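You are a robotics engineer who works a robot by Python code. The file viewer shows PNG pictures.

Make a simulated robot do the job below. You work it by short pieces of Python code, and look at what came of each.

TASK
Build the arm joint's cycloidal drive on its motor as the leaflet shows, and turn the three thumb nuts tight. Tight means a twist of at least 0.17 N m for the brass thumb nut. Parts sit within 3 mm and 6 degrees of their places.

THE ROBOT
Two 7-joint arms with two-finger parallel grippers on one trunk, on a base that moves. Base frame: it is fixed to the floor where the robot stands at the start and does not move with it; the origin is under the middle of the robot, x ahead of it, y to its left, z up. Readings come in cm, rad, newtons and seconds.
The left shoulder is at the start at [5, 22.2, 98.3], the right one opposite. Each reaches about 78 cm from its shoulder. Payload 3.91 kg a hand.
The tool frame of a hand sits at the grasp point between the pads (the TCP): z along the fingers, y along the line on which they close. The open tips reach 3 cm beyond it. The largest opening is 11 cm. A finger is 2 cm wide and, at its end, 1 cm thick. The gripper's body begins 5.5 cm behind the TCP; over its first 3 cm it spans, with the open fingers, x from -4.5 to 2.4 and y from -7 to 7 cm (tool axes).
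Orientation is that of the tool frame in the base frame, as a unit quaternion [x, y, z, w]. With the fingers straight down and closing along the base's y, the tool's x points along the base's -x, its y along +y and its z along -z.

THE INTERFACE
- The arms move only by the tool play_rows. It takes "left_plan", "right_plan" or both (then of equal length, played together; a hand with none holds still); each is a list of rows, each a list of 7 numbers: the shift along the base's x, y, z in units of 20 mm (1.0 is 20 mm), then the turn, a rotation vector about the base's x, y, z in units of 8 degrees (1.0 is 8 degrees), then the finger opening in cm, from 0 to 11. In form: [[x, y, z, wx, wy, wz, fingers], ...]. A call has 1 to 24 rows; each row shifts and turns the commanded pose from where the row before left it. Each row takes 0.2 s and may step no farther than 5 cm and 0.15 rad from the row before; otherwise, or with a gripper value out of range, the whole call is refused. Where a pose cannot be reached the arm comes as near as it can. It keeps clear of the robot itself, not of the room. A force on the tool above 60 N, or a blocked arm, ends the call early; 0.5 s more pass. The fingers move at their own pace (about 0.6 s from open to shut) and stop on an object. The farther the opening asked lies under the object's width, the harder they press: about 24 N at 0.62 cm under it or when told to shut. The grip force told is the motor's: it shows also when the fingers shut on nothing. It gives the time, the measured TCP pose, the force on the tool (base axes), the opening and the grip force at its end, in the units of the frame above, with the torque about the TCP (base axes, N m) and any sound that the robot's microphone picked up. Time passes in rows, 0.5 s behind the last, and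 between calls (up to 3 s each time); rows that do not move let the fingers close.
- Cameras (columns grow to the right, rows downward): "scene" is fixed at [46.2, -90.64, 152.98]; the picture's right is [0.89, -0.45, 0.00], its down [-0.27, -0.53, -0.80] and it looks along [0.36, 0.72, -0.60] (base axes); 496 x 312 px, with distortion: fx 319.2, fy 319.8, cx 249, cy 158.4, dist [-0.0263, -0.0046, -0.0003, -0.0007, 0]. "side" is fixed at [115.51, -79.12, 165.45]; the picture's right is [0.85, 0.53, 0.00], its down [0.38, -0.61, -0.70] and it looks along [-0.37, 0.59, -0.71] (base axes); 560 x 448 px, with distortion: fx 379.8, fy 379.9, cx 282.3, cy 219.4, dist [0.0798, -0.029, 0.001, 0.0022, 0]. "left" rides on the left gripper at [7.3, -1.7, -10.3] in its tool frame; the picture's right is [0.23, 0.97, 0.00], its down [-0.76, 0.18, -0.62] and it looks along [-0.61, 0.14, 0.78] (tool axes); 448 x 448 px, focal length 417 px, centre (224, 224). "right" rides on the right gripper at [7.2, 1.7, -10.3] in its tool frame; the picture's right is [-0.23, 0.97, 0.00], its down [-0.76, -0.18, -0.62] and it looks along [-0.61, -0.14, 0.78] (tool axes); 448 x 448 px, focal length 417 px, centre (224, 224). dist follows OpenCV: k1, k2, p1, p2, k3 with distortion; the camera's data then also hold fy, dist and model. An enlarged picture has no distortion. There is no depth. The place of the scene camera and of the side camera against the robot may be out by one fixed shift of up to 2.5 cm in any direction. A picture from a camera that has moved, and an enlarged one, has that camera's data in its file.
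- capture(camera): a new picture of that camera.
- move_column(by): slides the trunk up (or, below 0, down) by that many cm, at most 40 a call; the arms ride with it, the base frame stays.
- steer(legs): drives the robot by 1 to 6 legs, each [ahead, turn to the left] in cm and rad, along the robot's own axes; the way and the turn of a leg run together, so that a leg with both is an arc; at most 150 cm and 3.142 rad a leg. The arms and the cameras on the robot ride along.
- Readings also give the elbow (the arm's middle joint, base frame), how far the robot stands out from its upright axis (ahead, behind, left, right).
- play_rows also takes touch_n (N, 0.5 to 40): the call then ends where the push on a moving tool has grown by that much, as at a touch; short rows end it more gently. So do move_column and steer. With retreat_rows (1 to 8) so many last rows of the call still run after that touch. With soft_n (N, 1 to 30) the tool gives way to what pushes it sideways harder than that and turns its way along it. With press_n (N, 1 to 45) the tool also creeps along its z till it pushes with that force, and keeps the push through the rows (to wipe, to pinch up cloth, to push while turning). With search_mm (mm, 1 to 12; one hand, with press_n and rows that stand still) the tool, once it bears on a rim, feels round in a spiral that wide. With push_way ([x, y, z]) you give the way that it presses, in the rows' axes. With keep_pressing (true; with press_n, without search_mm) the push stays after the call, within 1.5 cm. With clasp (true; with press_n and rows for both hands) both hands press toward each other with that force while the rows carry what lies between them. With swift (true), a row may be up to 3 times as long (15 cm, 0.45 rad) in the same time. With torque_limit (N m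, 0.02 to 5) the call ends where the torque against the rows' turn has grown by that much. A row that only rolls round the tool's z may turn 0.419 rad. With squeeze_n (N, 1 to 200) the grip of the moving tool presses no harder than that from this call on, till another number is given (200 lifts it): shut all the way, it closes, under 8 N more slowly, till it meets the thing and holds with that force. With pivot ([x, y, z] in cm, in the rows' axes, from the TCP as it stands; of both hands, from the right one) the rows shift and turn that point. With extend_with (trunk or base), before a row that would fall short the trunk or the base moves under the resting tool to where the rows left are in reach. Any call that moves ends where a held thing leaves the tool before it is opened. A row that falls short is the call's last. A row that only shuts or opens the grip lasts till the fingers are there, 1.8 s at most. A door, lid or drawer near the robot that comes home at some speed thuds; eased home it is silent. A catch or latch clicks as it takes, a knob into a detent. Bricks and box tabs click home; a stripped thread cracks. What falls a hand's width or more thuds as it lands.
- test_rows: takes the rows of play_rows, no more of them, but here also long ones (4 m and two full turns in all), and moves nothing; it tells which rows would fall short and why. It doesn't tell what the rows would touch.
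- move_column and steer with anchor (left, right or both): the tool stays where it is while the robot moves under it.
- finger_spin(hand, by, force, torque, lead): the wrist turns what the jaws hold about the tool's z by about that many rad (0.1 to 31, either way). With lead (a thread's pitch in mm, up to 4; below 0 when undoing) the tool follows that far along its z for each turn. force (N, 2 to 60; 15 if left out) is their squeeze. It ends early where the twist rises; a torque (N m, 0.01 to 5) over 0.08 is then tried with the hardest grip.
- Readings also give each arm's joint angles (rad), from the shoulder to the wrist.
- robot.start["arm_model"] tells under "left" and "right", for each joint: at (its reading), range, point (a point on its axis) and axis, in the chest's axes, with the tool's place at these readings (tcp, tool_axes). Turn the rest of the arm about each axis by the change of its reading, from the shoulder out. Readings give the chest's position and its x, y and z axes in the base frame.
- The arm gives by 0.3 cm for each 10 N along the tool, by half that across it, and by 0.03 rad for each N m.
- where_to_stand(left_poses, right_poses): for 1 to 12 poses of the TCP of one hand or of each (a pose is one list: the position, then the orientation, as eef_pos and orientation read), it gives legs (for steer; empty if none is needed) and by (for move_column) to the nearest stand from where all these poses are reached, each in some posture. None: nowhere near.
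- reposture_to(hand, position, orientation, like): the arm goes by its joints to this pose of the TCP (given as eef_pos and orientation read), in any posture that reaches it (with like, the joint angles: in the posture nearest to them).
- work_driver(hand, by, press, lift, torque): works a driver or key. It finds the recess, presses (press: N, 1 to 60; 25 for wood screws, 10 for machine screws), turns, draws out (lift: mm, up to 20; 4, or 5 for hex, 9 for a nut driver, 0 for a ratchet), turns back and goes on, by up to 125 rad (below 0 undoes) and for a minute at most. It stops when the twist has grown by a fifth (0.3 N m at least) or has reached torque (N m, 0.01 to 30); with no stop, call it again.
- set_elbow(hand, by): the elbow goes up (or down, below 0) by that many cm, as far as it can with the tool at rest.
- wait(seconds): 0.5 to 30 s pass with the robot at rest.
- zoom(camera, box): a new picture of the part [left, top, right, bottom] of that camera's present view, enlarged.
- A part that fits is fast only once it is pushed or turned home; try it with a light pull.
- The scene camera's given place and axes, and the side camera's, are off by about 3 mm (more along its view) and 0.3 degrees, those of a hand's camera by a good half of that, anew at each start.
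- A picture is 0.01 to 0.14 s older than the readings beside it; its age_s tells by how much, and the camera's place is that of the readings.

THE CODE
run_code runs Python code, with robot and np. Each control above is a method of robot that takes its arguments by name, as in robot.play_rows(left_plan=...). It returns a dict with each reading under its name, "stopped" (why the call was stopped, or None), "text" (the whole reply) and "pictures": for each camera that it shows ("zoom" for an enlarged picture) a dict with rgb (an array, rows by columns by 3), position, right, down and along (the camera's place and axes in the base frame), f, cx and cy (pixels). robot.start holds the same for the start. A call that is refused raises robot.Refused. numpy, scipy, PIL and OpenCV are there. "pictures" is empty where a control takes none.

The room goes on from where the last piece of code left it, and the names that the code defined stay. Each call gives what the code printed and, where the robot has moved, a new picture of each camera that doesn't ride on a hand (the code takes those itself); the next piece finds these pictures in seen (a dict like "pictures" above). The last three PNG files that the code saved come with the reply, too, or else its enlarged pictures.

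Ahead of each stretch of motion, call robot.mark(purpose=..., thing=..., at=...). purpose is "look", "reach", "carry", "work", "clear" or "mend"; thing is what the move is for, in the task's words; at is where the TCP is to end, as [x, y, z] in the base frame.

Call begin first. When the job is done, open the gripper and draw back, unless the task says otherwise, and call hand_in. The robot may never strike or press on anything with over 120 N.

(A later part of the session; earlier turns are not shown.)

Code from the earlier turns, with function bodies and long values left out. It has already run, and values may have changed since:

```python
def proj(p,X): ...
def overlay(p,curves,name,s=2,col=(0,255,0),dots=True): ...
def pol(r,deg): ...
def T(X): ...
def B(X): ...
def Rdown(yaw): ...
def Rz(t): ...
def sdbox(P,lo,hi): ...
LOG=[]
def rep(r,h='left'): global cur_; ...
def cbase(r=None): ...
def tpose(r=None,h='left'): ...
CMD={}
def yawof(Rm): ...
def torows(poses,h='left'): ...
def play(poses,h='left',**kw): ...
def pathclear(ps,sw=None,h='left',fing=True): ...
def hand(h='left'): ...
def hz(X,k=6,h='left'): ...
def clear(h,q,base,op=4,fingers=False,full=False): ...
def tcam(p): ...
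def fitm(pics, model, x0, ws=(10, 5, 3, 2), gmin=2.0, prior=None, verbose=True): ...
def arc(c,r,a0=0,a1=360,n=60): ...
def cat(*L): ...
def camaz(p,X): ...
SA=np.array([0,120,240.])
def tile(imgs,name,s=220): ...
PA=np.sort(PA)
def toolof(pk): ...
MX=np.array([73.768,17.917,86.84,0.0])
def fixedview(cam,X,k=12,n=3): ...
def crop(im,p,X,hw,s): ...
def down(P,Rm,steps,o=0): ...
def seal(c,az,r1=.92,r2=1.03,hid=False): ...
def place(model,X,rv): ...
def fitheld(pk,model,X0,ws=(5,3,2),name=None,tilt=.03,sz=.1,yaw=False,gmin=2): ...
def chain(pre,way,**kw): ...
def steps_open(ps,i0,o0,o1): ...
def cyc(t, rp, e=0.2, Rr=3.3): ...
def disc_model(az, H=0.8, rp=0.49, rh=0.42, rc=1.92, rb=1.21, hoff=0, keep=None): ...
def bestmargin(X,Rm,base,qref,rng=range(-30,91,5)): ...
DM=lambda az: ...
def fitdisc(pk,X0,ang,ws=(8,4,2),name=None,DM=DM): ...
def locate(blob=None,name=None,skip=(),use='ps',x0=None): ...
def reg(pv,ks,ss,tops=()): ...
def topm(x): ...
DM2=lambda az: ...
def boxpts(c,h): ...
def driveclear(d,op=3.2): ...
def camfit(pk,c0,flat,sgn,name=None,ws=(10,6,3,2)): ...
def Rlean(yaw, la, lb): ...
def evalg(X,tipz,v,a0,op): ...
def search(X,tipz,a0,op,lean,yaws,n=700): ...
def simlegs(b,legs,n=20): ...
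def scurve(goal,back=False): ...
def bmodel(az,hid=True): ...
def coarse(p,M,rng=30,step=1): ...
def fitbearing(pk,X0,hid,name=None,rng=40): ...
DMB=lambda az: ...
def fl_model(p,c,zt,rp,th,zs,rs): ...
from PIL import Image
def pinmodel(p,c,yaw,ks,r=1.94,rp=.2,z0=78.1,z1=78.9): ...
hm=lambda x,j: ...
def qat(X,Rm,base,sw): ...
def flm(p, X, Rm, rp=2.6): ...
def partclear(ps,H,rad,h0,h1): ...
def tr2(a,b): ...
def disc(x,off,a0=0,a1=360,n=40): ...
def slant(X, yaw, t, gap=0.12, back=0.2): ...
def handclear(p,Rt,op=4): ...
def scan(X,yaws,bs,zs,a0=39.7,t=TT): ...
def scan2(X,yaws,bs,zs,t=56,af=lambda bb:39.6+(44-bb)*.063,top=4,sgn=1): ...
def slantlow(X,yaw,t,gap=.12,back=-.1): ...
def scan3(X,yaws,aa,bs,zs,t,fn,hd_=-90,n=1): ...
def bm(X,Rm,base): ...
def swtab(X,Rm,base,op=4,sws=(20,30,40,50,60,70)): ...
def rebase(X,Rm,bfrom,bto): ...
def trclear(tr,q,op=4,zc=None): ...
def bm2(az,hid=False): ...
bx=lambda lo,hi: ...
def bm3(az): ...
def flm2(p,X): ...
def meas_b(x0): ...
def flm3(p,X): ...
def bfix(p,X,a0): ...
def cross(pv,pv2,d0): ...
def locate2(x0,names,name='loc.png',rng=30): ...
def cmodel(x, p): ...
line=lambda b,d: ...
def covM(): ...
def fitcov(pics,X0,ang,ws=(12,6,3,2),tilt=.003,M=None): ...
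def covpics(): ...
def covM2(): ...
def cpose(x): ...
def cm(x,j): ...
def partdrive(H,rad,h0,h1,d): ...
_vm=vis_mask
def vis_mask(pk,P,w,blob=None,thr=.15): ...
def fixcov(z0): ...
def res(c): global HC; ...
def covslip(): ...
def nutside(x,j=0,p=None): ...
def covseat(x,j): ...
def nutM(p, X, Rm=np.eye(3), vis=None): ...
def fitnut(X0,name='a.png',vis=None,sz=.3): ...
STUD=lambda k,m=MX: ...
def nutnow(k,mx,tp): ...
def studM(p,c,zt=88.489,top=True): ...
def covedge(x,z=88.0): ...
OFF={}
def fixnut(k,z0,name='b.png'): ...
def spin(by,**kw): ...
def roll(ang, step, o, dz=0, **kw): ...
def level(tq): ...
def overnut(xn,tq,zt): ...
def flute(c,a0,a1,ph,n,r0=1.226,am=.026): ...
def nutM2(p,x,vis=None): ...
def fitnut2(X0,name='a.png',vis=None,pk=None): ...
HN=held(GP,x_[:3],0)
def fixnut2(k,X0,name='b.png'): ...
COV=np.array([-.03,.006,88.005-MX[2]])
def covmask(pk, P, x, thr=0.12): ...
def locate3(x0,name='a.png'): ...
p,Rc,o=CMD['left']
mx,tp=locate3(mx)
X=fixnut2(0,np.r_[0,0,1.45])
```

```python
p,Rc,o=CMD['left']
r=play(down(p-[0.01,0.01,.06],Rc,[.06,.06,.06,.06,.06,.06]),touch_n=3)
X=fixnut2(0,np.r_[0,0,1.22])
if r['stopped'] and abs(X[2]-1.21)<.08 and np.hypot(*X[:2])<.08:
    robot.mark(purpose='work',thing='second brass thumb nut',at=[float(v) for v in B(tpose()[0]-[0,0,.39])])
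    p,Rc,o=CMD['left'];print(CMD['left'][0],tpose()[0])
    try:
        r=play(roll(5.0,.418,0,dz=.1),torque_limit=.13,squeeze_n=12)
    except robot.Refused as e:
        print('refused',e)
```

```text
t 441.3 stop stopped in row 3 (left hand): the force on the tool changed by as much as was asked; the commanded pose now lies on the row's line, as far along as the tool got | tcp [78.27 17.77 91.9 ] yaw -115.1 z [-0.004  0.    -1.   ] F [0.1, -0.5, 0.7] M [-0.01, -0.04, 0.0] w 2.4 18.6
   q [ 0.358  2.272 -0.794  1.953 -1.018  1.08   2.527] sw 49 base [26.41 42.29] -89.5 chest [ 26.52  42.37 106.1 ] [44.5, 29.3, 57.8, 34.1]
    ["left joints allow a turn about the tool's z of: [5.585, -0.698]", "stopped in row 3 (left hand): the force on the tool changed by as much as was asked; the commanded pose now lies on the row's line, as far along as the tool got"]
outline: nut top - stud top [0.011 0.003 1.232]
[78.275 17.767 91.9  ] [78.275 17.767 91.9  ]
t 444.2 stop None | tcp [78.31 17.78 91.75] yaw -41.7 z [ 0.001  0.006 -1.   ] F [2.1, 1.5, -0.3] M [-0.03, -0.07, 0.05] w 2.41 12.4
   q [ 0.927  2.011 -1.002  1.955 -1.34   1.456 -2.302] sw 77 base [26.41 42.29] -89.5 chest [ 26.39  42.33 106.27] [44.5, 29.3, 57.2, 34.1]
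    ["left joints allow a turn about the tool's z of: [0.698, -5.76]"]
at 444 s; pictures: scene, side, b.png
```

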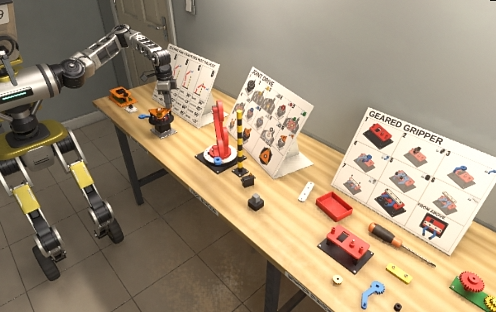

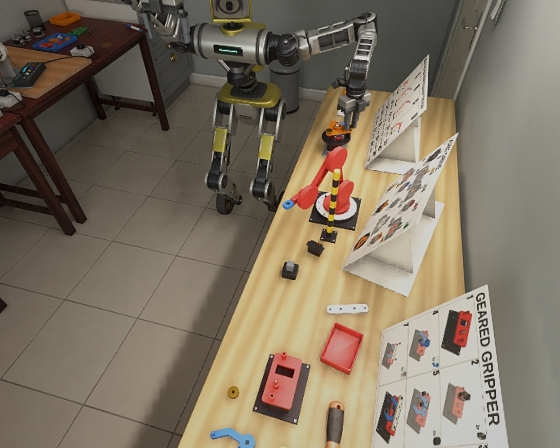

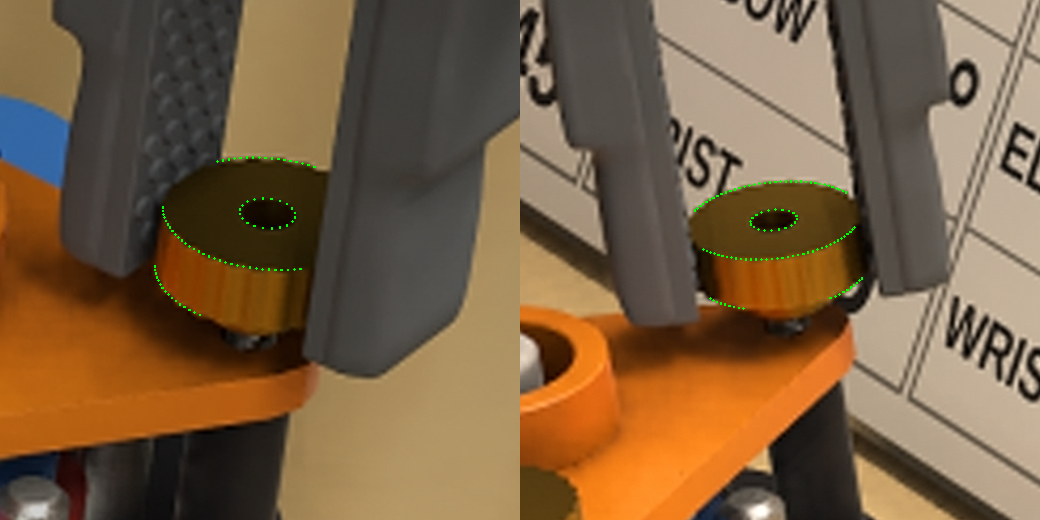

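```python
X=fixnut2(0,np.r_[0,0,1.15]);x_,pk=fitnut2(tpose()[0]-[0,0,2.14],vis=True)
print(clear('left',np.array(cur_['left_joint angles']),cbase(),3,True,True),T(cur_['left_elbow']))
```

```text
outline: nut top - stud top [ 0.014 -0.049  1.18 ]
fit [78.357 17.784 89.704  0.407  0.323] n 320 med 0.22
nut in tool [0.015 0.009 2.147]
{'fing:P': 9.9, 'hand:P': 11.8, 'neck:P': 16.1, 'fore:P': 19.7} [ 76.588  46.228 113.87 ]
at 444 s; pictures: b.png, a.png
```

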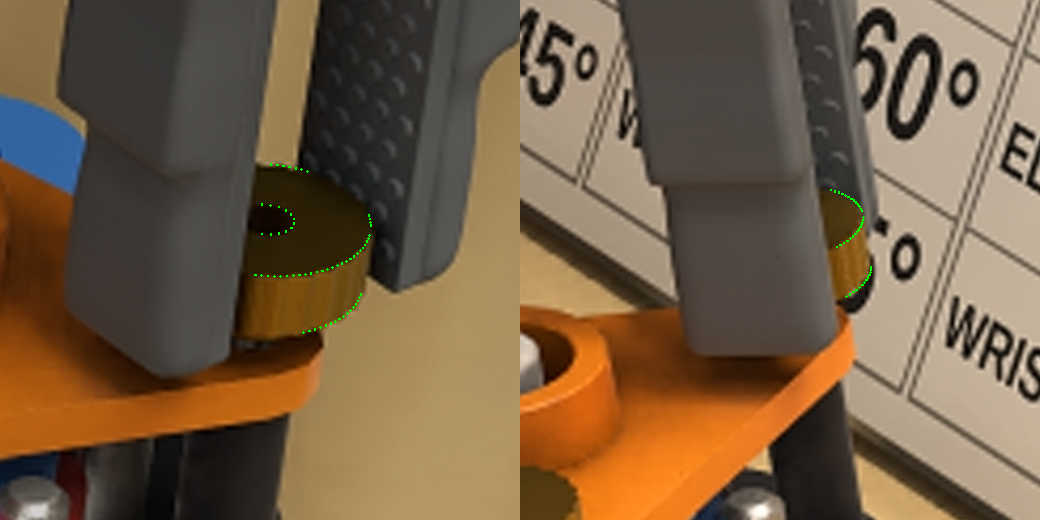

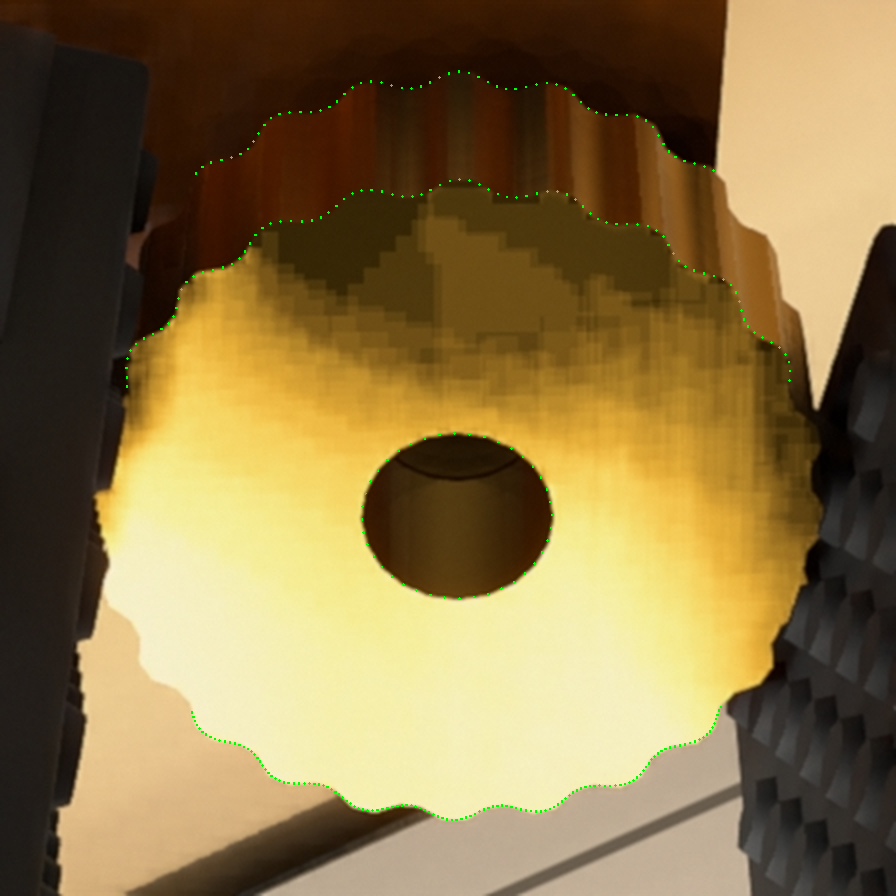

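```python
def back(ang,sq=12,op=3.1,adj=None):
    p,Rc,o=CMD['left'];ps=[(p,Rc,op)]+roll(-ang,.418,op)
    ps=ps+[(ps[-1][0],ps[-1][1],0)];return play(ps,squeeze_n=sq)
def fwd(ang,step=.418,lim=.13):return play(roll(ang,step,0,dz=ang/(2*np.pi)*.1),torque_limit=lim)
r=back(5.0)
x_,pk=fitnut2(tpose()[0]-[0,0,2.14],vis=True);X=fixnut2(0,np.r_[0,0,1.15])
if not r['stopped'] and 2.3<cur_['left_gripper_width']<2.6:
    r=fwd(5.0);x_,pk=fitnut2(tpose()[0]-[0,0,2.14],vis=True,name='c.png')
```

```text
t 448.1 stop None | tcp [78.3  17.65 91.77] yaw -114.8 z [ 0.003 -0.001 -1.   ] F [1.4, -0.8, -0.1] M [-0.02, -0.06, 0.01] w 2.4 11.6
   q [ 0.361  2.265 -0.796  1.958 -1.028  1.077  2.543] sw 50 base [26.41 42.29] -89.5 chest [ 26.51  42.33 106.24] [44.5, 29.3, 57.7, 34.1]
    ["left joints allow a turn about the tool's z of: [5.585, -0.873]"]
fit [78.336 17.799 89.685  0.265  0.324] n 320 med 0.24
nut in tool [0.078 0.007 2.134]
outline: nut top - stud top [0.01  0.003 1.151]
t 451.1 stop None | tcp [78.43 17.87 91.8 ] yaw -41.6 z [-0.002  0.005 -1.   ] F [2.3, -0.2, 1.4] M [0.0, -0.09, 0.04] w 2.37 10.9
   q [ 0.927  2.012 -0.998  1.953 -1.337  1.461 -2.304] sw 77 base [26.41 42.29] -89.5 chest [ 26.41  42.41 106.09] [44.5, 29.3, 57.2, 34.0]
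    ["left joints allow a turn about the tool's z of: [0.698, -5.76]"]
fit [78.378 17.844 89.626  1.759  0.322] n 320 med 0.23
nut in tool [-0.017  0.009  2.132]
at 451 s; pictures: scene, side, a.png, b.png, c.png
```

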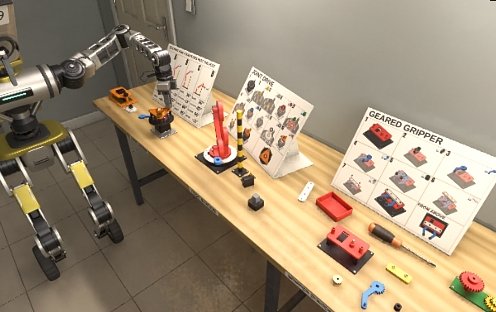

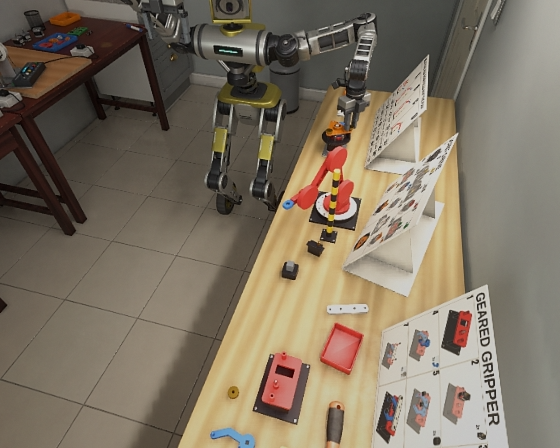

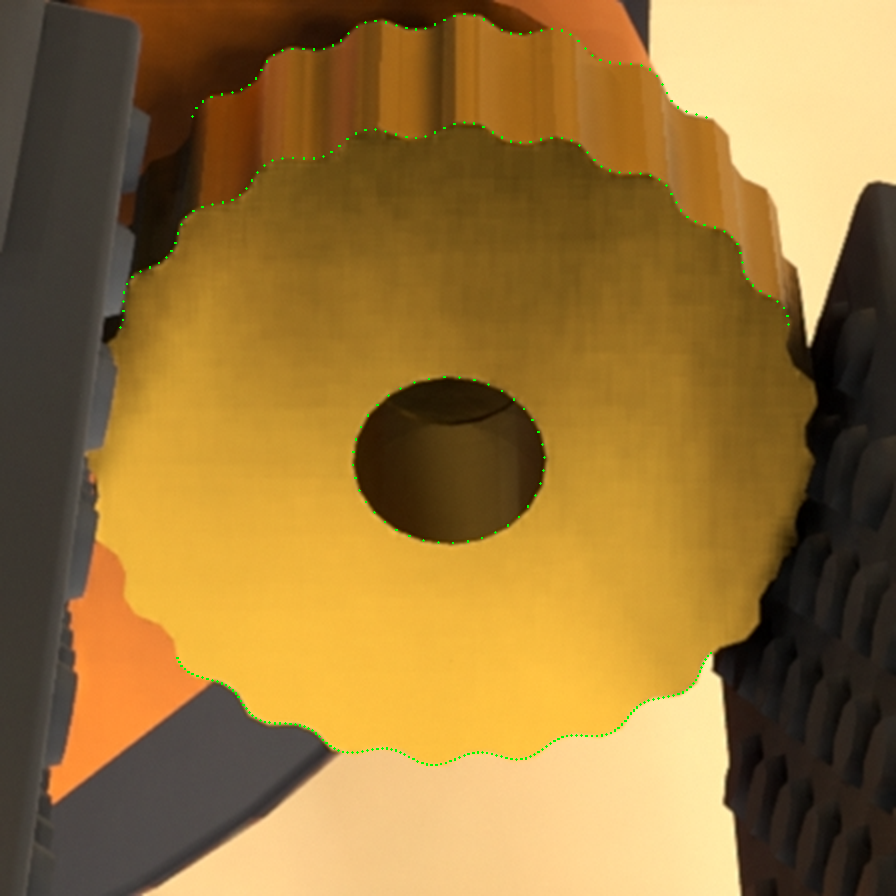

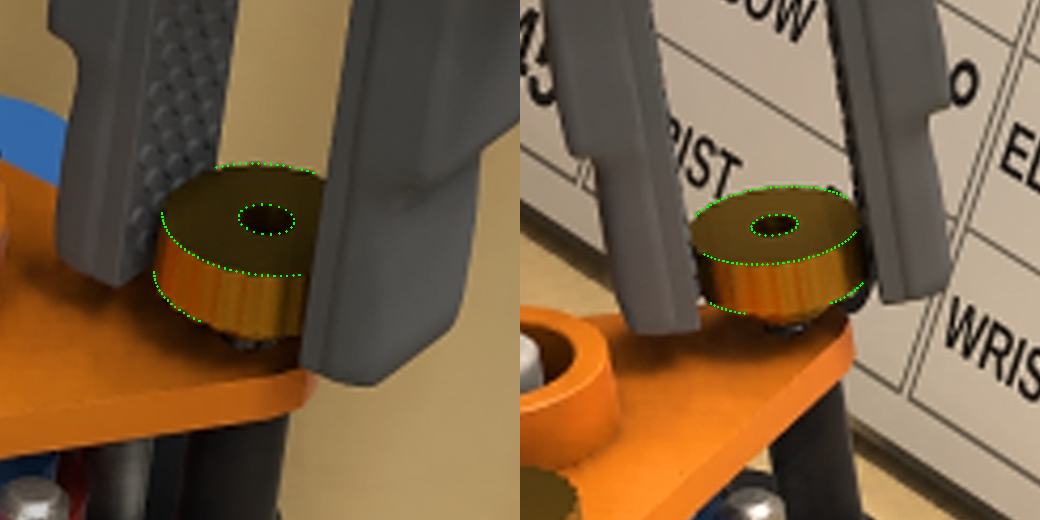

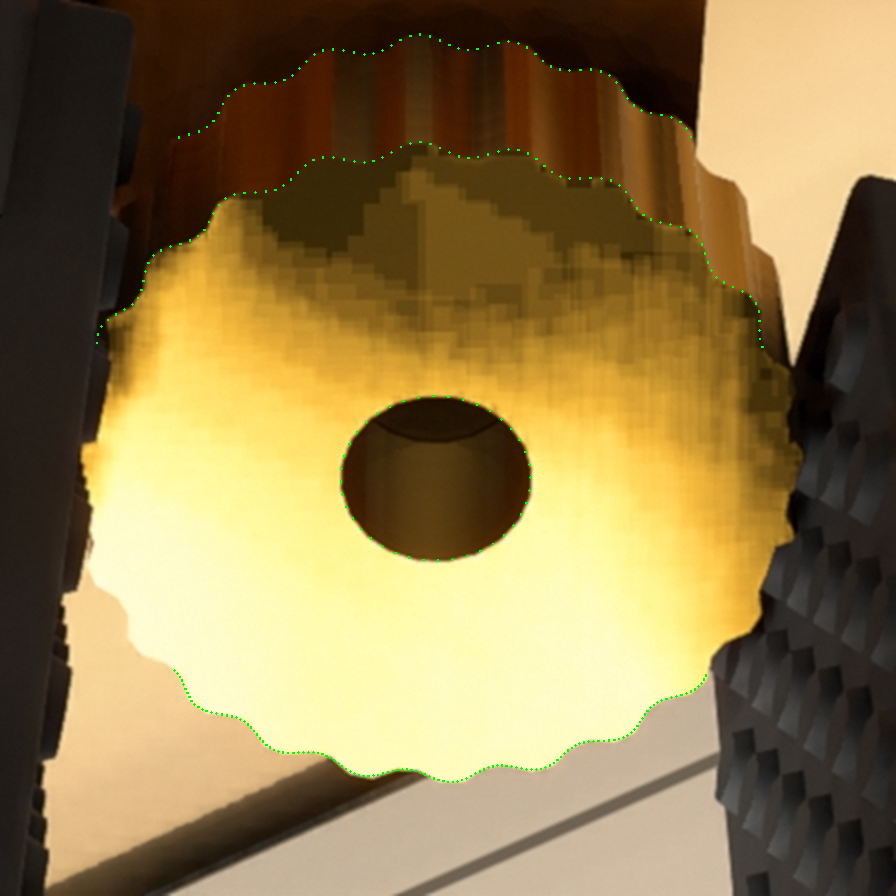

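```python
CMD_adj=np.array([.04,.03,0])
p,Rc,o=CMD['left'];ps=[(p,Rc,3.1)]+[(a+CMD_adj,b_,c) for a,b_,c in roll(-5.0,.418,3.1)];ps+=[(ps[-1][0],ps[-1][1],0)]
r=play(ps,squeeze_n=12)
if not r['stopped']:r=fwd(5.35)
if not r['stopped']:r=back(5.35)
if not r['stopped']:r=fwd(5.35)
if not r['stopped']:r=back(5.35)
x_,pk=fitnut2(tpose()[0]-[0,0,2.14],vis=True);X=fixnut2(0,np.r_[0,0,.9])
```

```text
t 456.0 stop None | tcp [78.42 17.85 91.75] yaw -114.9 z [ 0.003 -0.001 -1.   ] F [2.1, -1.9, -0.2] M [0.0, 0.03, -0.01] w 2.4 11.8
   q [ 0.368  2.26  -0.798  1.958 -1.04   1.084  2.548] sw 50 base [26.41 42.29] -89.5 chest [ 26.37  42.42 106.19] [44.5, 29.3, 57.7, 34.1]
    ["left joints allow a turn about the tool's z of: [5.585, -0.873]"]
t 459.1 stop None | tcp [78.29 17.73 91.67] yaw -61.6 z [-0.001 -0.002 -1.   ] F [3.5, -1.0, 1.6] M [-0.04, -0.07, 0.02] w 2.4 11.4
   q [ 0.934  2.016 -1.004  1.957 -1.337  1.452 -2.658] sw 77 base [26.41 42.29] -89.5 chest [ 26.47  42.36 105.93] [44.5, 29.3, 57.8, 33.9]
    ["left joints allow a turn about the tool's z of: [0.349, -6.109]"]
t 463.5 stop None | tcp [78.28 17.79 91.64] yaw -115.0 z [ 0.001  0.003 -1.   ] F [2.5, -0.6, 0.3] M [0.02, 0.0, 0.01] w 2.4 10.9
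   q [ 0.284  2.316 -0.791  1.958 -0.962  1.018  2.496] sw 44 base [26.41 42.29] -89.5 chest [ 26.38  42.35 106.03] [44.5, 29.3, 57.8, 34.0]
    ["left joints allow a turn about the tool's z of: [5.585, -0.873]"]
t 466.7 stop None | tcp [78.39 17.87 91.41] yaw -61.7 z [-0.003  0.005 -1.   ] F [2.3, -1.3, 2.9] M [-0.01, -0.08, 0.05] w 2.4 11.3
   q [ 0.93   2.014 -1.007  1.955 -1.337  1.452 -2.658] sw 77 base [26.41 42.29] -89.5 chest [ 26.48  42.46 106.01] [44.5, 29.3, 57.8, 33.9]
    ["left joints allow a turn about the tool's z of: [0.349, -6.109]"]
t 471.0 stop None | tcp [78.46 17.85 91.37] yaw -115.0 z [-0.001  0.006 -1.   ] F [0.2, 0.3, 0.0] M [-0.02, -0.01, -0.02] w 2.4 11.6
   q [ 0.311  2.293 -0.791  1.957 -0.991  1.044  2.513] sw 47 base [26.41 42.29] -89.5 chest [ 26.49  42.47 106.  ] [44.5, 29.3, 57.8, 33.9]
    ["left joints allow a turn about the tool's z of: [5.585, -0.873]"]
fit [78.396 17.816 89.462  2.898  0.324] n 320 med 0.24
nut in tool [-0.038  0.006  1.929]
outline: nut top - stud top [0.015 0.009 0.898]
at 471 s; pictures: scene, side, a.png, b.png
```

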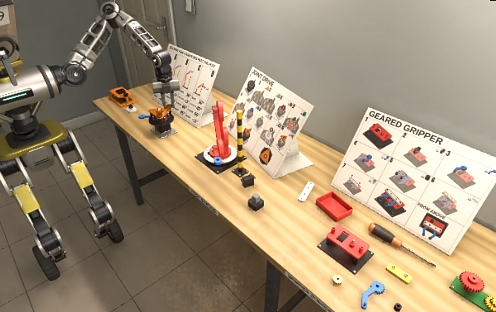

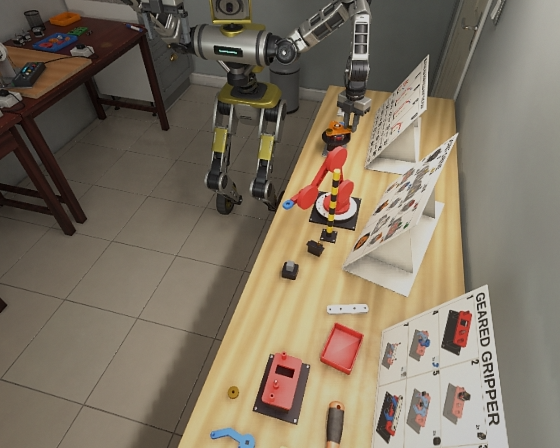

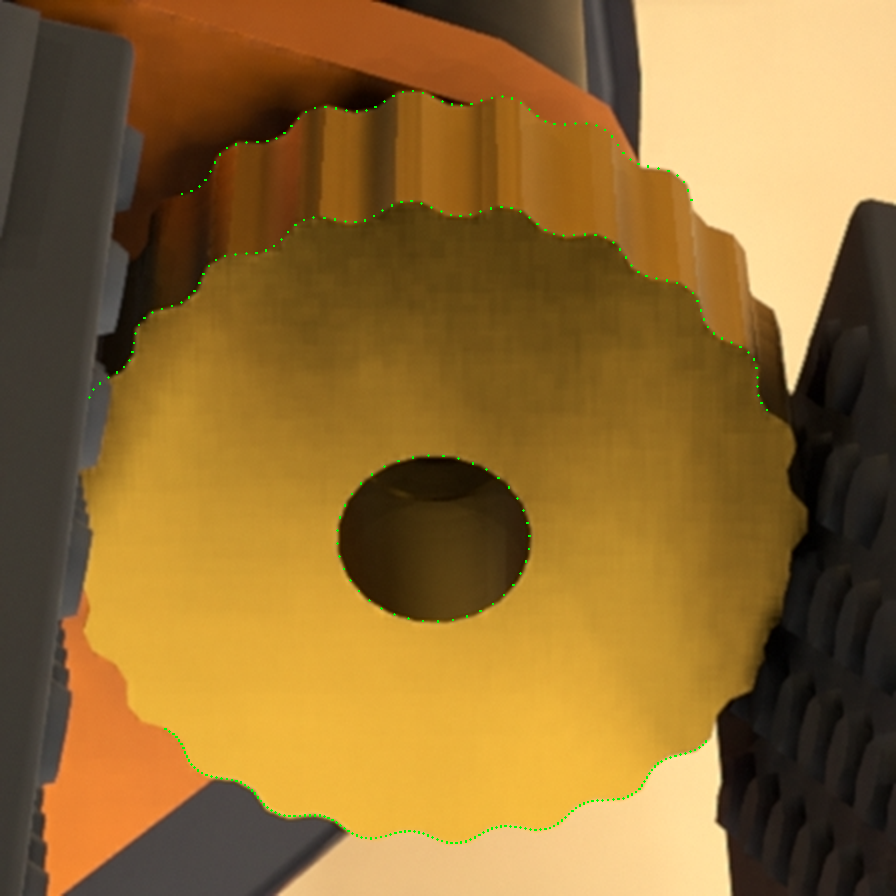

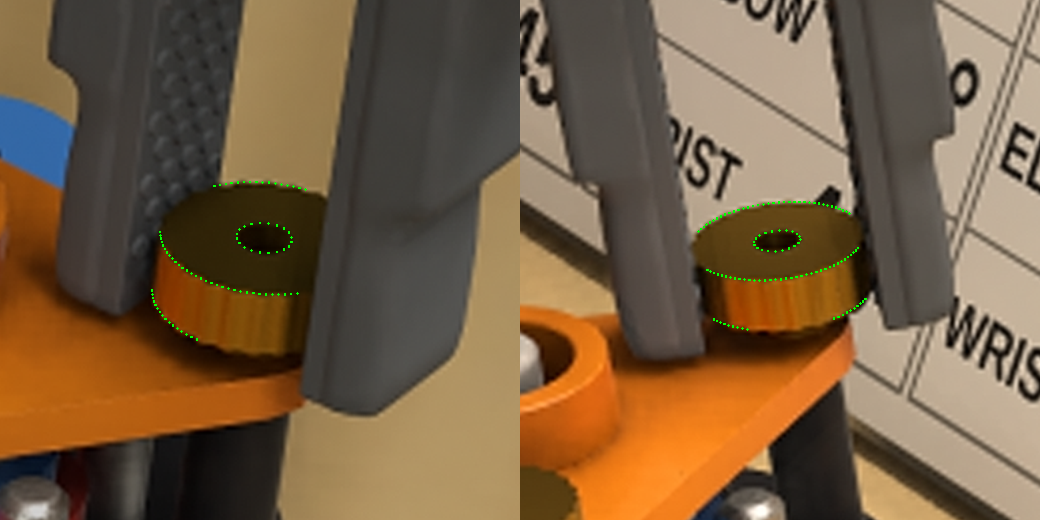

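```python
p,Rc,o=CMD['left'];angs=np.cumsum([.418]*5+[.25]*2+[.16]*17)
r=play([(p+[0,0,.03],Rc@Rz(a),0) for a in angs],torque_limit=.10)
print('rolled',np.radians((245-yawof(tpose()[1]))%360).round(2))
x_,pk=fitnut2(tpose()[0]-[0,0,2.0],vis=True);X=fixnut2(0,np.r_[0,0,.84])
```

```text
t 476.4 stop stopped in row 19 (left hand): the torque grew by the amount asked; the commanded pose is now the measured one | tcp [78.25 17.74 91.34] yaw -7.5 z [-0.006 -0.001 -1.   ] F [0.3, -0.2, 0.0] M [-0.01, -0.02, -0.05] w 2.4 12.0
   q [ 0.84   2.044 -0.958  1.955 -1.297  1.401 -1.726] sw 73 base [26.4  42.29] -89.5 chest [ 26.46  42.37 105.7 ] [44.5, 29.3, 56.7, 33.8]
    ["left joints allow a turn about the tool's z of: [1.222, -5.236]", 'stopped in row 19 (left hand): the torque grew by the amount asked; the commanded pose is now the measured one']
rolled 4.41
fit [78.393 17.773 89.402  5.133  0.323] n 319 med 0.23
nut in tool [-0.073  0.004  1.961]
outline: nut top - stud top [0.016 0.03  0.825]
at 476 s; pictures: scene, side, a.png, b.png
```

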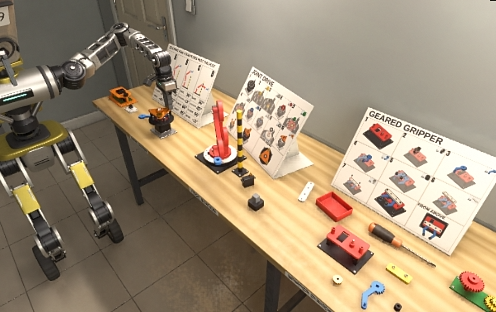

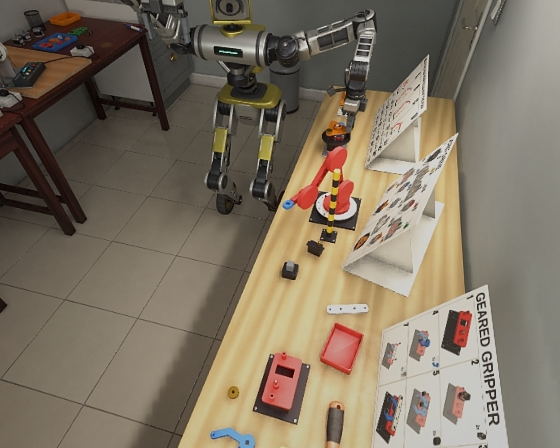

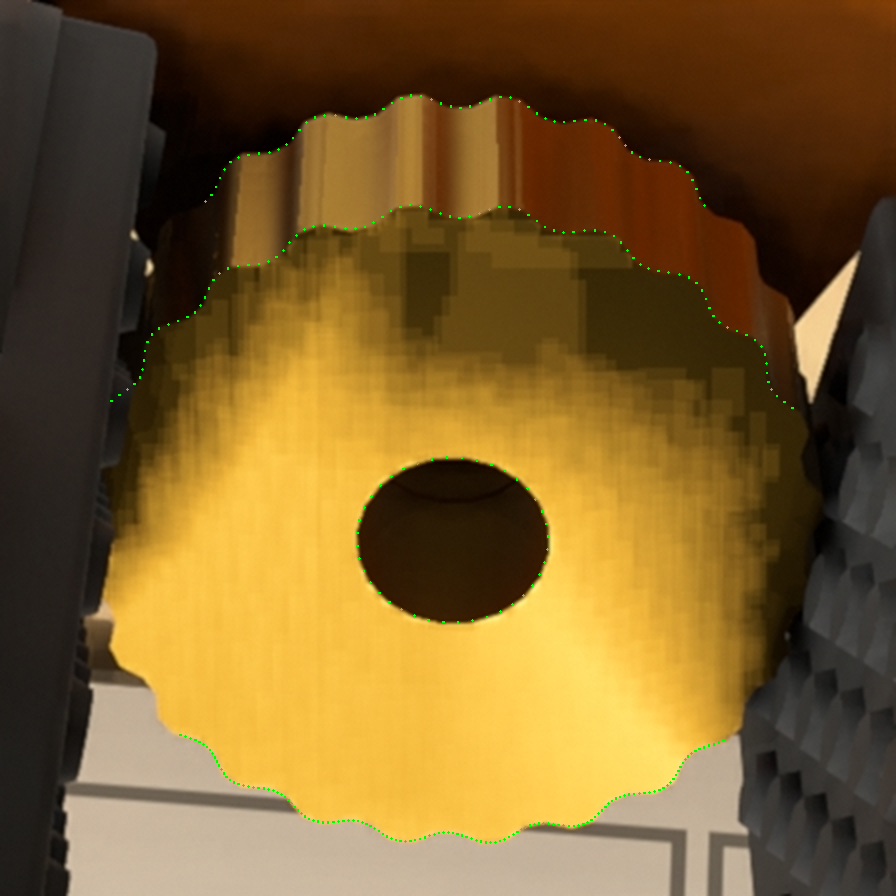

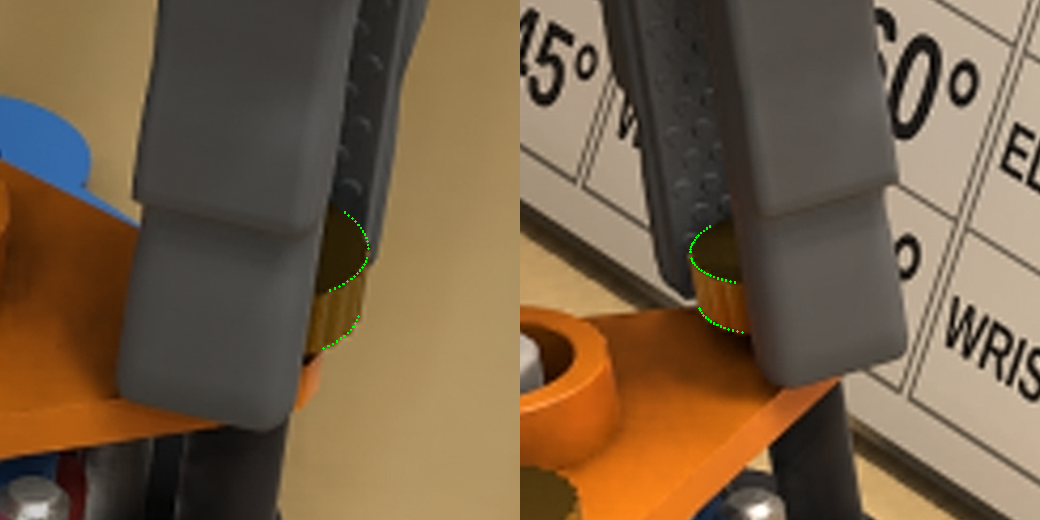

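```python
def tighten(lim,ang=1.0,step=.05,name='a.png'):
    p,Rc,o=CMD['left'];y0=yawof(tpose()[1]);xa_,pa=fitnut2(tpose()[0]-[0,0,2.0],vis=True,name=None)
    r=play([(p,Rc,0)]+roll(ang,step,0),torque_limit=lim,squeeze_n=200)
    xb_,pb=fitnut2(tpose()[0]-[0,0,2.0],vis=True,name=None);dy=(y0-yawof(tpose()[1]))%360
    ph=np.degrees(xa_[3]-xb_[3])/24;print('hand turned %.1f'%dy,'nut turned (mod 15) %.1f'%(ph%15),'slip (mod 15) %.1f'%((dy-ph)%15))
    tile([overlay(pa,[],None),overlay(pb,[],None)],name,500);return r
r=tighten(.25)
```

```text
fit [78.393 17.773 89.402  5.134  0.323] n 320 med 0.22
nut in tool [-0.073  0.004  1.961]
t 481.6 stop None | tcp [78.39 17.95 91.41] yaw -63.8 z [-0.004 -0.002 -1.   ] F [0.8, 1.1, 0.0] M [0.03, -0.03, 0.2] w 2.37 23.4
   q [ 0.899  2.026 -0.988  1.957 -1.323  1.435 -2.7  ] sw 76 base [26.41 42.29] -89.5 chest [ 26.51  42.38 105.69] [44.5, 29.3, 57.8, 33.8]
    ["left joints allow a turn about the tool's z of: [0.175, -6.283]"]
fit [78.347 17.844 89.481  1.432  0.322] n 320 med 0.21
nut in tool [-0.066  0.003  1.941]
hand turned 56.4 nut turned (mod 15) 8.8 slip (mod 15) 2.5
at 482 s; pictures: scene, side, a.png
```

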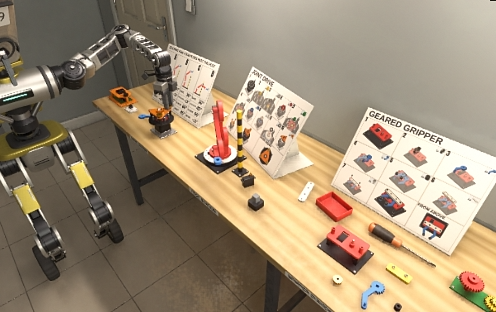

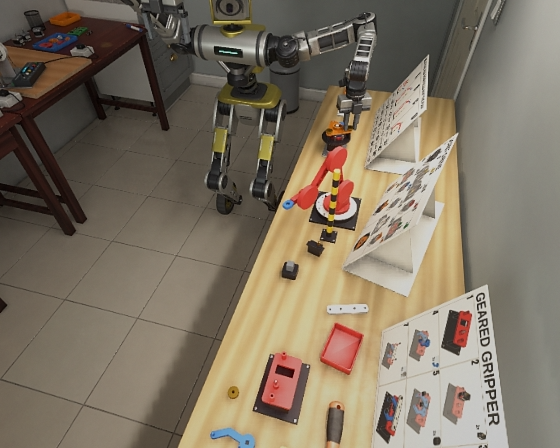

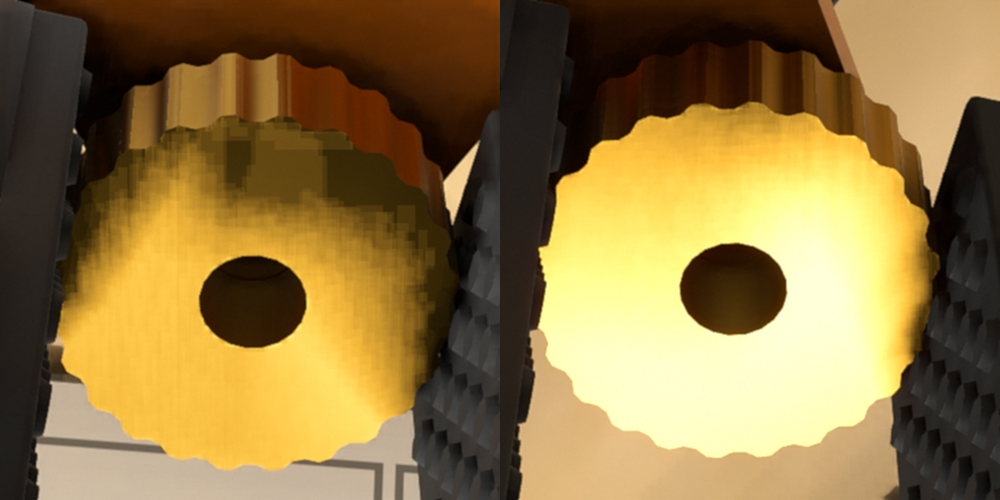

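```python
p,Rc,o=CMD['left'];ps=[(p,Rc,3.1)]+[(a+[0,0,.12],b_,c) for a,b_,c in roll(-1.65,.418,3.1)];ps+=[(ps[-1][0],ps[-1][1],0)]
r=play(ps,squeeze_n=200)
def tighten(lim,ang=1.0,step=.05,name='a.png'):
    p,Rc,o=CMD['left'];y0=yawof(tpose()[1]);xa_,pa=fitnut2(tpose()[0]-[0,0,2.0],vis=True,name=None)
    r=play(roll(ang,step,0),torque_limit=lim,squeeze_n=200)
    xb_,pb=fitnut2(tpose()[0]-[0,0,2.0],vis=True,name=None);dy=(y0-yawof(tpose()[1]))%360
    ph=np.degrees(xa_[3]-xb_[3])/24;print('hand turned %.1f'%dy,'nut turned (mod 15) %.1f'%(ph%15),'slip (mod 15) %.1f'%((dy-ph)%15))
    tile([overlay(pa,[],None),overlay(pb,[],None)],name,500);return r
r=tighten(.24,.8)
```

```text
t 483.8 stop None | tcp [78.39 17.73 91.49] yaw 30.2 z [-0.008  0.001 -1.   ] F [0.9, -1.0, 0.1] M [-0.03, -0.01, 0.03] w 2.36 23.8
   q [ 0.778  2.063 -0.923  1.951 -1.269  1.374 -1.082] sw 71 base [26.41 42.29] -89.5 chest [ 26.47  42.36 105.7 ] [44.5, 29.3, 56.7, 33.8]
    ["left joints allow a turn about the tool's z of: [1.92, -4.538]"]
fit [78.49  17.8   89.354  1.362  0.325] n 320 med 0.26
nut in tool [-0.068  0.008  2.143]
t 488.1 stop None | tcp [78.36 17.8  91.49] yaw -15.4 z [-0.005 -0.005 -1.   ] F [0.4, 0.2, 0.0] M [0.04, 0.02, 0.11] w 2.37 23.7
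   q [ 0.84   2.047 -0.956  1.958 -1.295  1.401 -1.866] sw 73 base [26.41 42.29] -89.5 chest [ 26.47  42.37 105.7 ] [44.5, 29.3, 56.7, 33.8]
    ["left joints allow a turn about the tool's z of: [1.047, -5.411]"]
fit [78.407 17.811 89.385  5.309  0.322] n 320 med 0.27
nut in tool [-0.078  0.002  2.133]
hand turned 45.6 nut turned (mod 15) 5.6 slip (mod 15) 10.0
at 488 s; pictures: scene, side, a.png
```

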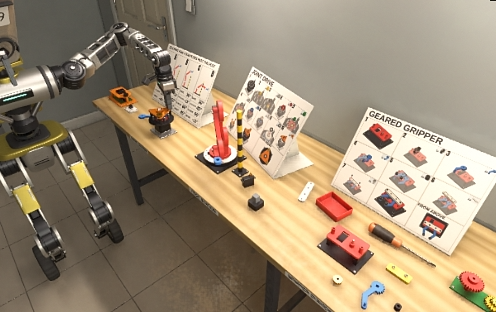

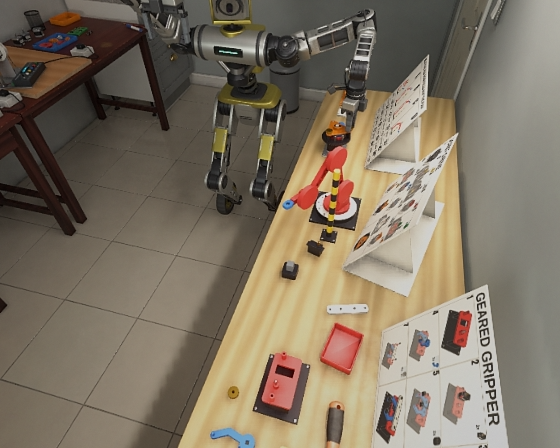

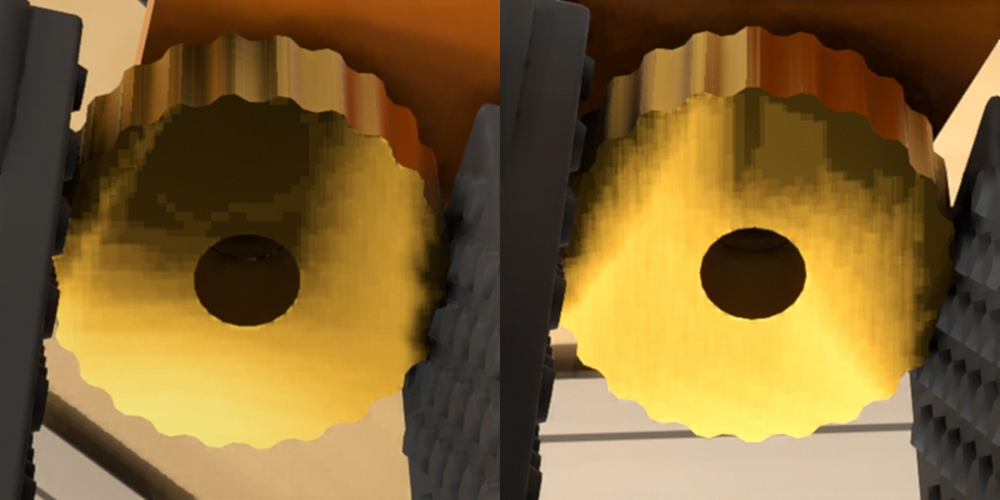

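```python
def probe(n=6,deg=2.5):
    out=[];ph0=None
    for i in range(n):
        p,Rc,o=CMD['left'];ps=[(p,Rc@Rz(np.radians(deg)),0)];r=robot.play_rows(left_plan=torows(ps));CMD['left']=list(ps[-1])
        globals()['cur_']=r;LOG.append({k:v for k,v in r.items() if k!='pictures'})
        import io,contextlib
        with contextlib.redirect_stdout(io.StringIO()):x_,pk=fitnut2(tpose()[0]-[0,0,2.1],vis=True,name=None)
        ph=np.degrees(x_[3])/24;ph0=ph if ph0 is None else ph0
        print('yaw %.1f'%yawof(tpose()[1]),'Mz',r['left_moment'][2],'w',r['left_gripper_width'],'nut %.1f'%((ph0-ph+5)%15-5),r['stopped'])
    return r
r=probe()
Image.fromarray(seen['scene']['rgb']).save('scene.png')
```

```text
yaw -17.9 Mz 0.14 w 2.37 nut 0.0 None
yaw -20.1 Mz 0.17 w 2.36 nut 0.1 None
yaw -22.7 Mz 0.21 w 2.36 nut 0.6 None
yaw -25.4 Mz 0.2 w 2.36 nut 1.2 None
yaw -27.9 Mz 0.14 w 2.37 nut 1.6 None
yaw -30.3 Mz 0.17 w 2.37 nut 1.8 None
at 491 s; pictures: scene, side, scene.png
```

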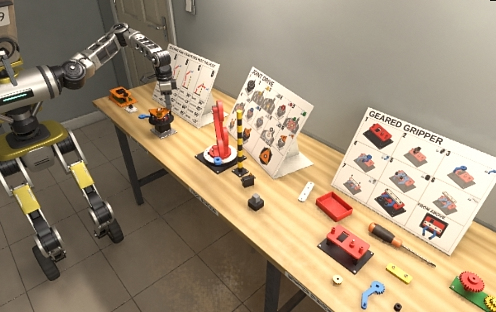

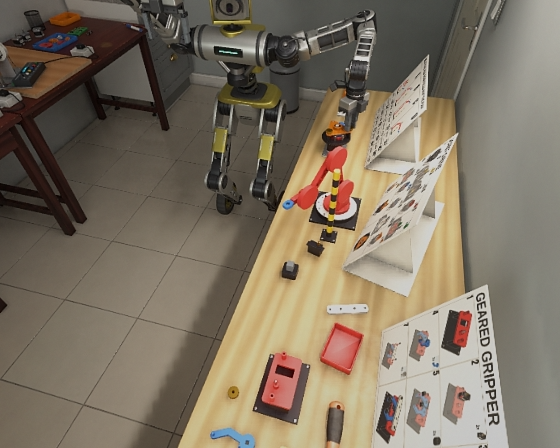

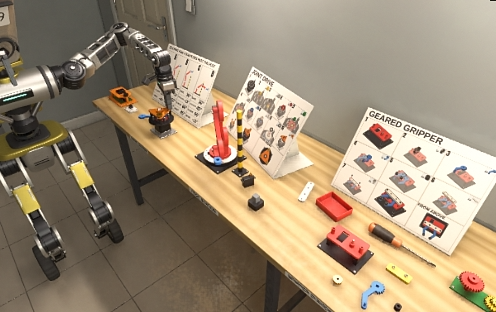

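```python
o=[]
for i in range(10):
    r=robot.wait(seconds=.5);o.append((r['clock'],r['left_moment'][2]))
cur_=r;print(o,np.mean([a[1] for a in o]))
print([ (l['clock'],l['left_moment'][2]) for l in LOG[-8:]])
free=[l['right_moment'][2] for l in LOG];print(np.mean(free),np.std(free))
Image.fromarray(seen['scene']['rgb']).save('scene.png')
```

```text
[(491.6, 0.09), (492.1, 0.08), (492.6, 0.06), (493.1, 0.03), (493.7, 0.05), (494.2, 0.06), (494.7, 0.06), (495.2, 0.06), (495.7, 0.05), (496.2, 0.06)] 0.06000000000000001
[(483.8, 0.03), (488.1, 0.11), (488.6, 0.14), (489.0, 0.17), (489.5, 0.21), (490.1, 0.2), (490.6, 0.14), (491.1, 0.17)]
-0.0024827586206896553 0.020325999470111607
at 496 s; pictures: scene, side, scene.png
```

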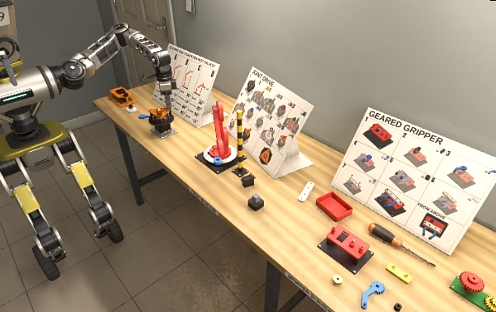

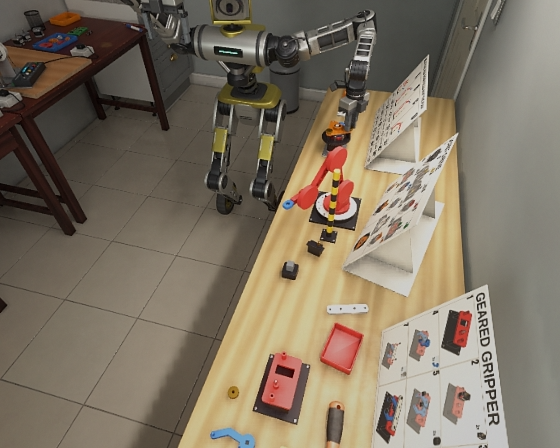

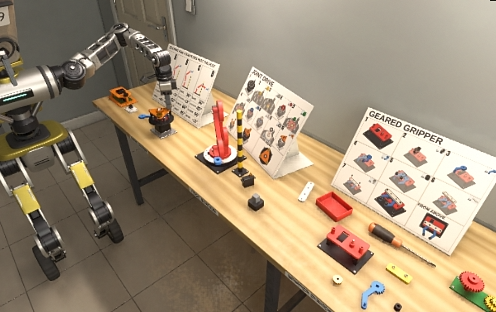

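```python
r=tighten(.16,.5)
```

```text
fit [78.391 17.784 89.439  4.405  0.323] n 318 med 0.23
nut in tool [-0.052  0.003  2.134]
t 498.5 stop stopped in row 5 (left hand): the torque grew by the amount asked; the commanded pose is now the measured one | tcp [78.33 17.86 91.53] yaw -42.1 z [-0.004  0.    -1.   ] F [-0.2, 0.3, 0.0] M [0.0, 0.03, -0.13] w 2.37 24.1
   q [ 0.867  2.035 -0.967  1.955 -1.309  1.422 -2.323] sw 75 base [26.41 42.29] -89.5 chest [ 26.47  42.37 105.7 ] [44.5, 29.3, 57.2, 33.8]
    ["left joints allow a turn about the tool's z of: [0.698, -5.76]", 'stopped in row 5 (left hand): the torque grew by the amount asked; the commanded pose is now the measured one']
fit [78.337 17.851 89.39   3.865  0.323] n 320 med 0.24
nut in tool [-0.041  0.004  2.133]
hand turned 11.5 nut turned (mod 15) 1.3 slip (mod 15) 10.2
at 499 s; pictures: scene, side, a.png
```

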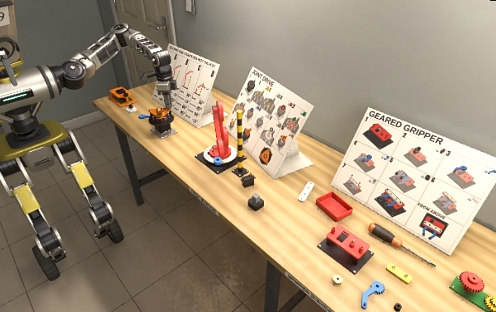

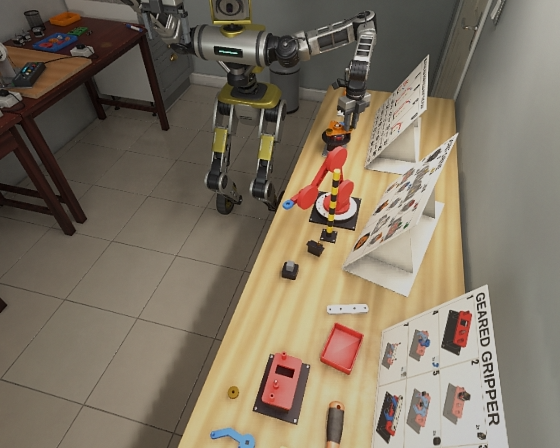

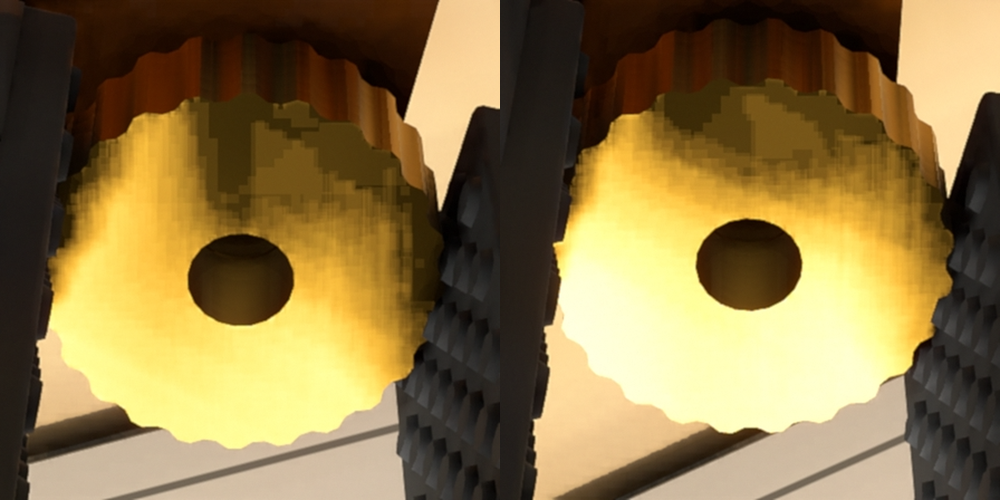

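```python
p,Rc,o=CMD['left'];b=cbase();ph2=3.865
XT=np.array([64.8,b[1]-31,102]);mid=(p+[-2.5,-1.5,5.5],Rdown(10),3.2)
ps=chain([(p,Rc,3.2)],[(p+[0,0,2.2],Rc,3.2),mid],vmax=3.0,wmax=.145)
t=robot.test_rows(left_plan=torows(ps));print(t['text'],len(ps))
ps=[(p,Rc,3.2),(p+[0,0,1.0],Rc,3.2),(p+[0,0,2.6],Rc,3.2)]+[(p+[0,0,2.6],Rc@Rz(-.41*(i+1)),3.2) for i in range(0)]
way=[(p+[0,0,2.2],Rc,3.2),(p+[-4,-2,6],Rdown(25),3.2),((69,13,100.5),Rdown(80),3.2),(XT,Rdown(122),3.2)]
ps=chain([(p,Rc,3.2)],way,vmax=3.4,wmax=.145);ps=steps_open(ps,5,3.2,3.85);print(len(ps));pathclear(ps,(60,70));t=robot.test_rows(left_plan=torows(ps[:24]));print(t['text'])
print([(np.round(a[0],1).tolist(),round(yawof(a[1]))) for a in ps])
Image.fromarray(seen['scene']['rgb']).save('scene.png')
```

```text
every row is in reach 11
24
{60: (9.7, 'fing:P', 0.31), 70: (9.7, 'fing:P', 0.43)}
every row is in reach
[([78.3, 17.9, 91.5], -42), ([78.3, 17.9, 93.1], -42), ([78.3, 17.9, 94.2], -38), ([78.1, 17.8, 95.0], -30), ([77.8, 17.6, 95.6], -22), ([77.3, 17.4, 96.0], -14), ([76.8, 17.1, 96.3], -6), ([76.2, 16.8, 96.6], 2), ([75.6, 16.5, 96.9], 10), ([74.9, 16.2, 97.2], 17), ([74.3, 15.8, 97.6], 25), ([73.7, 15.5, 98.0], 33), ([72.9, 15.1, 98.5], 41), ([72.2, 14.7, 98.9], 49), ([71.4, 14.2, 99.4], 57), ([70.5, 13.8, 99.8], 65), ([69.7, 13.3, 100.2], 73), ([68.9, 13.0, 100.5], 81), ([68.1, 12.6, 100.9], 89), ([67.3, 12.3, 101.2], 97), ([66.6, 12.0, 101.5], 105), ([65.8, 11.7, 101.7], 112), ([65.1, 11.5, 101.9], 119), ([64.8, 11.4, 102.0], 122)]
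at 499 s; pictures: scene, side, scene.png
```

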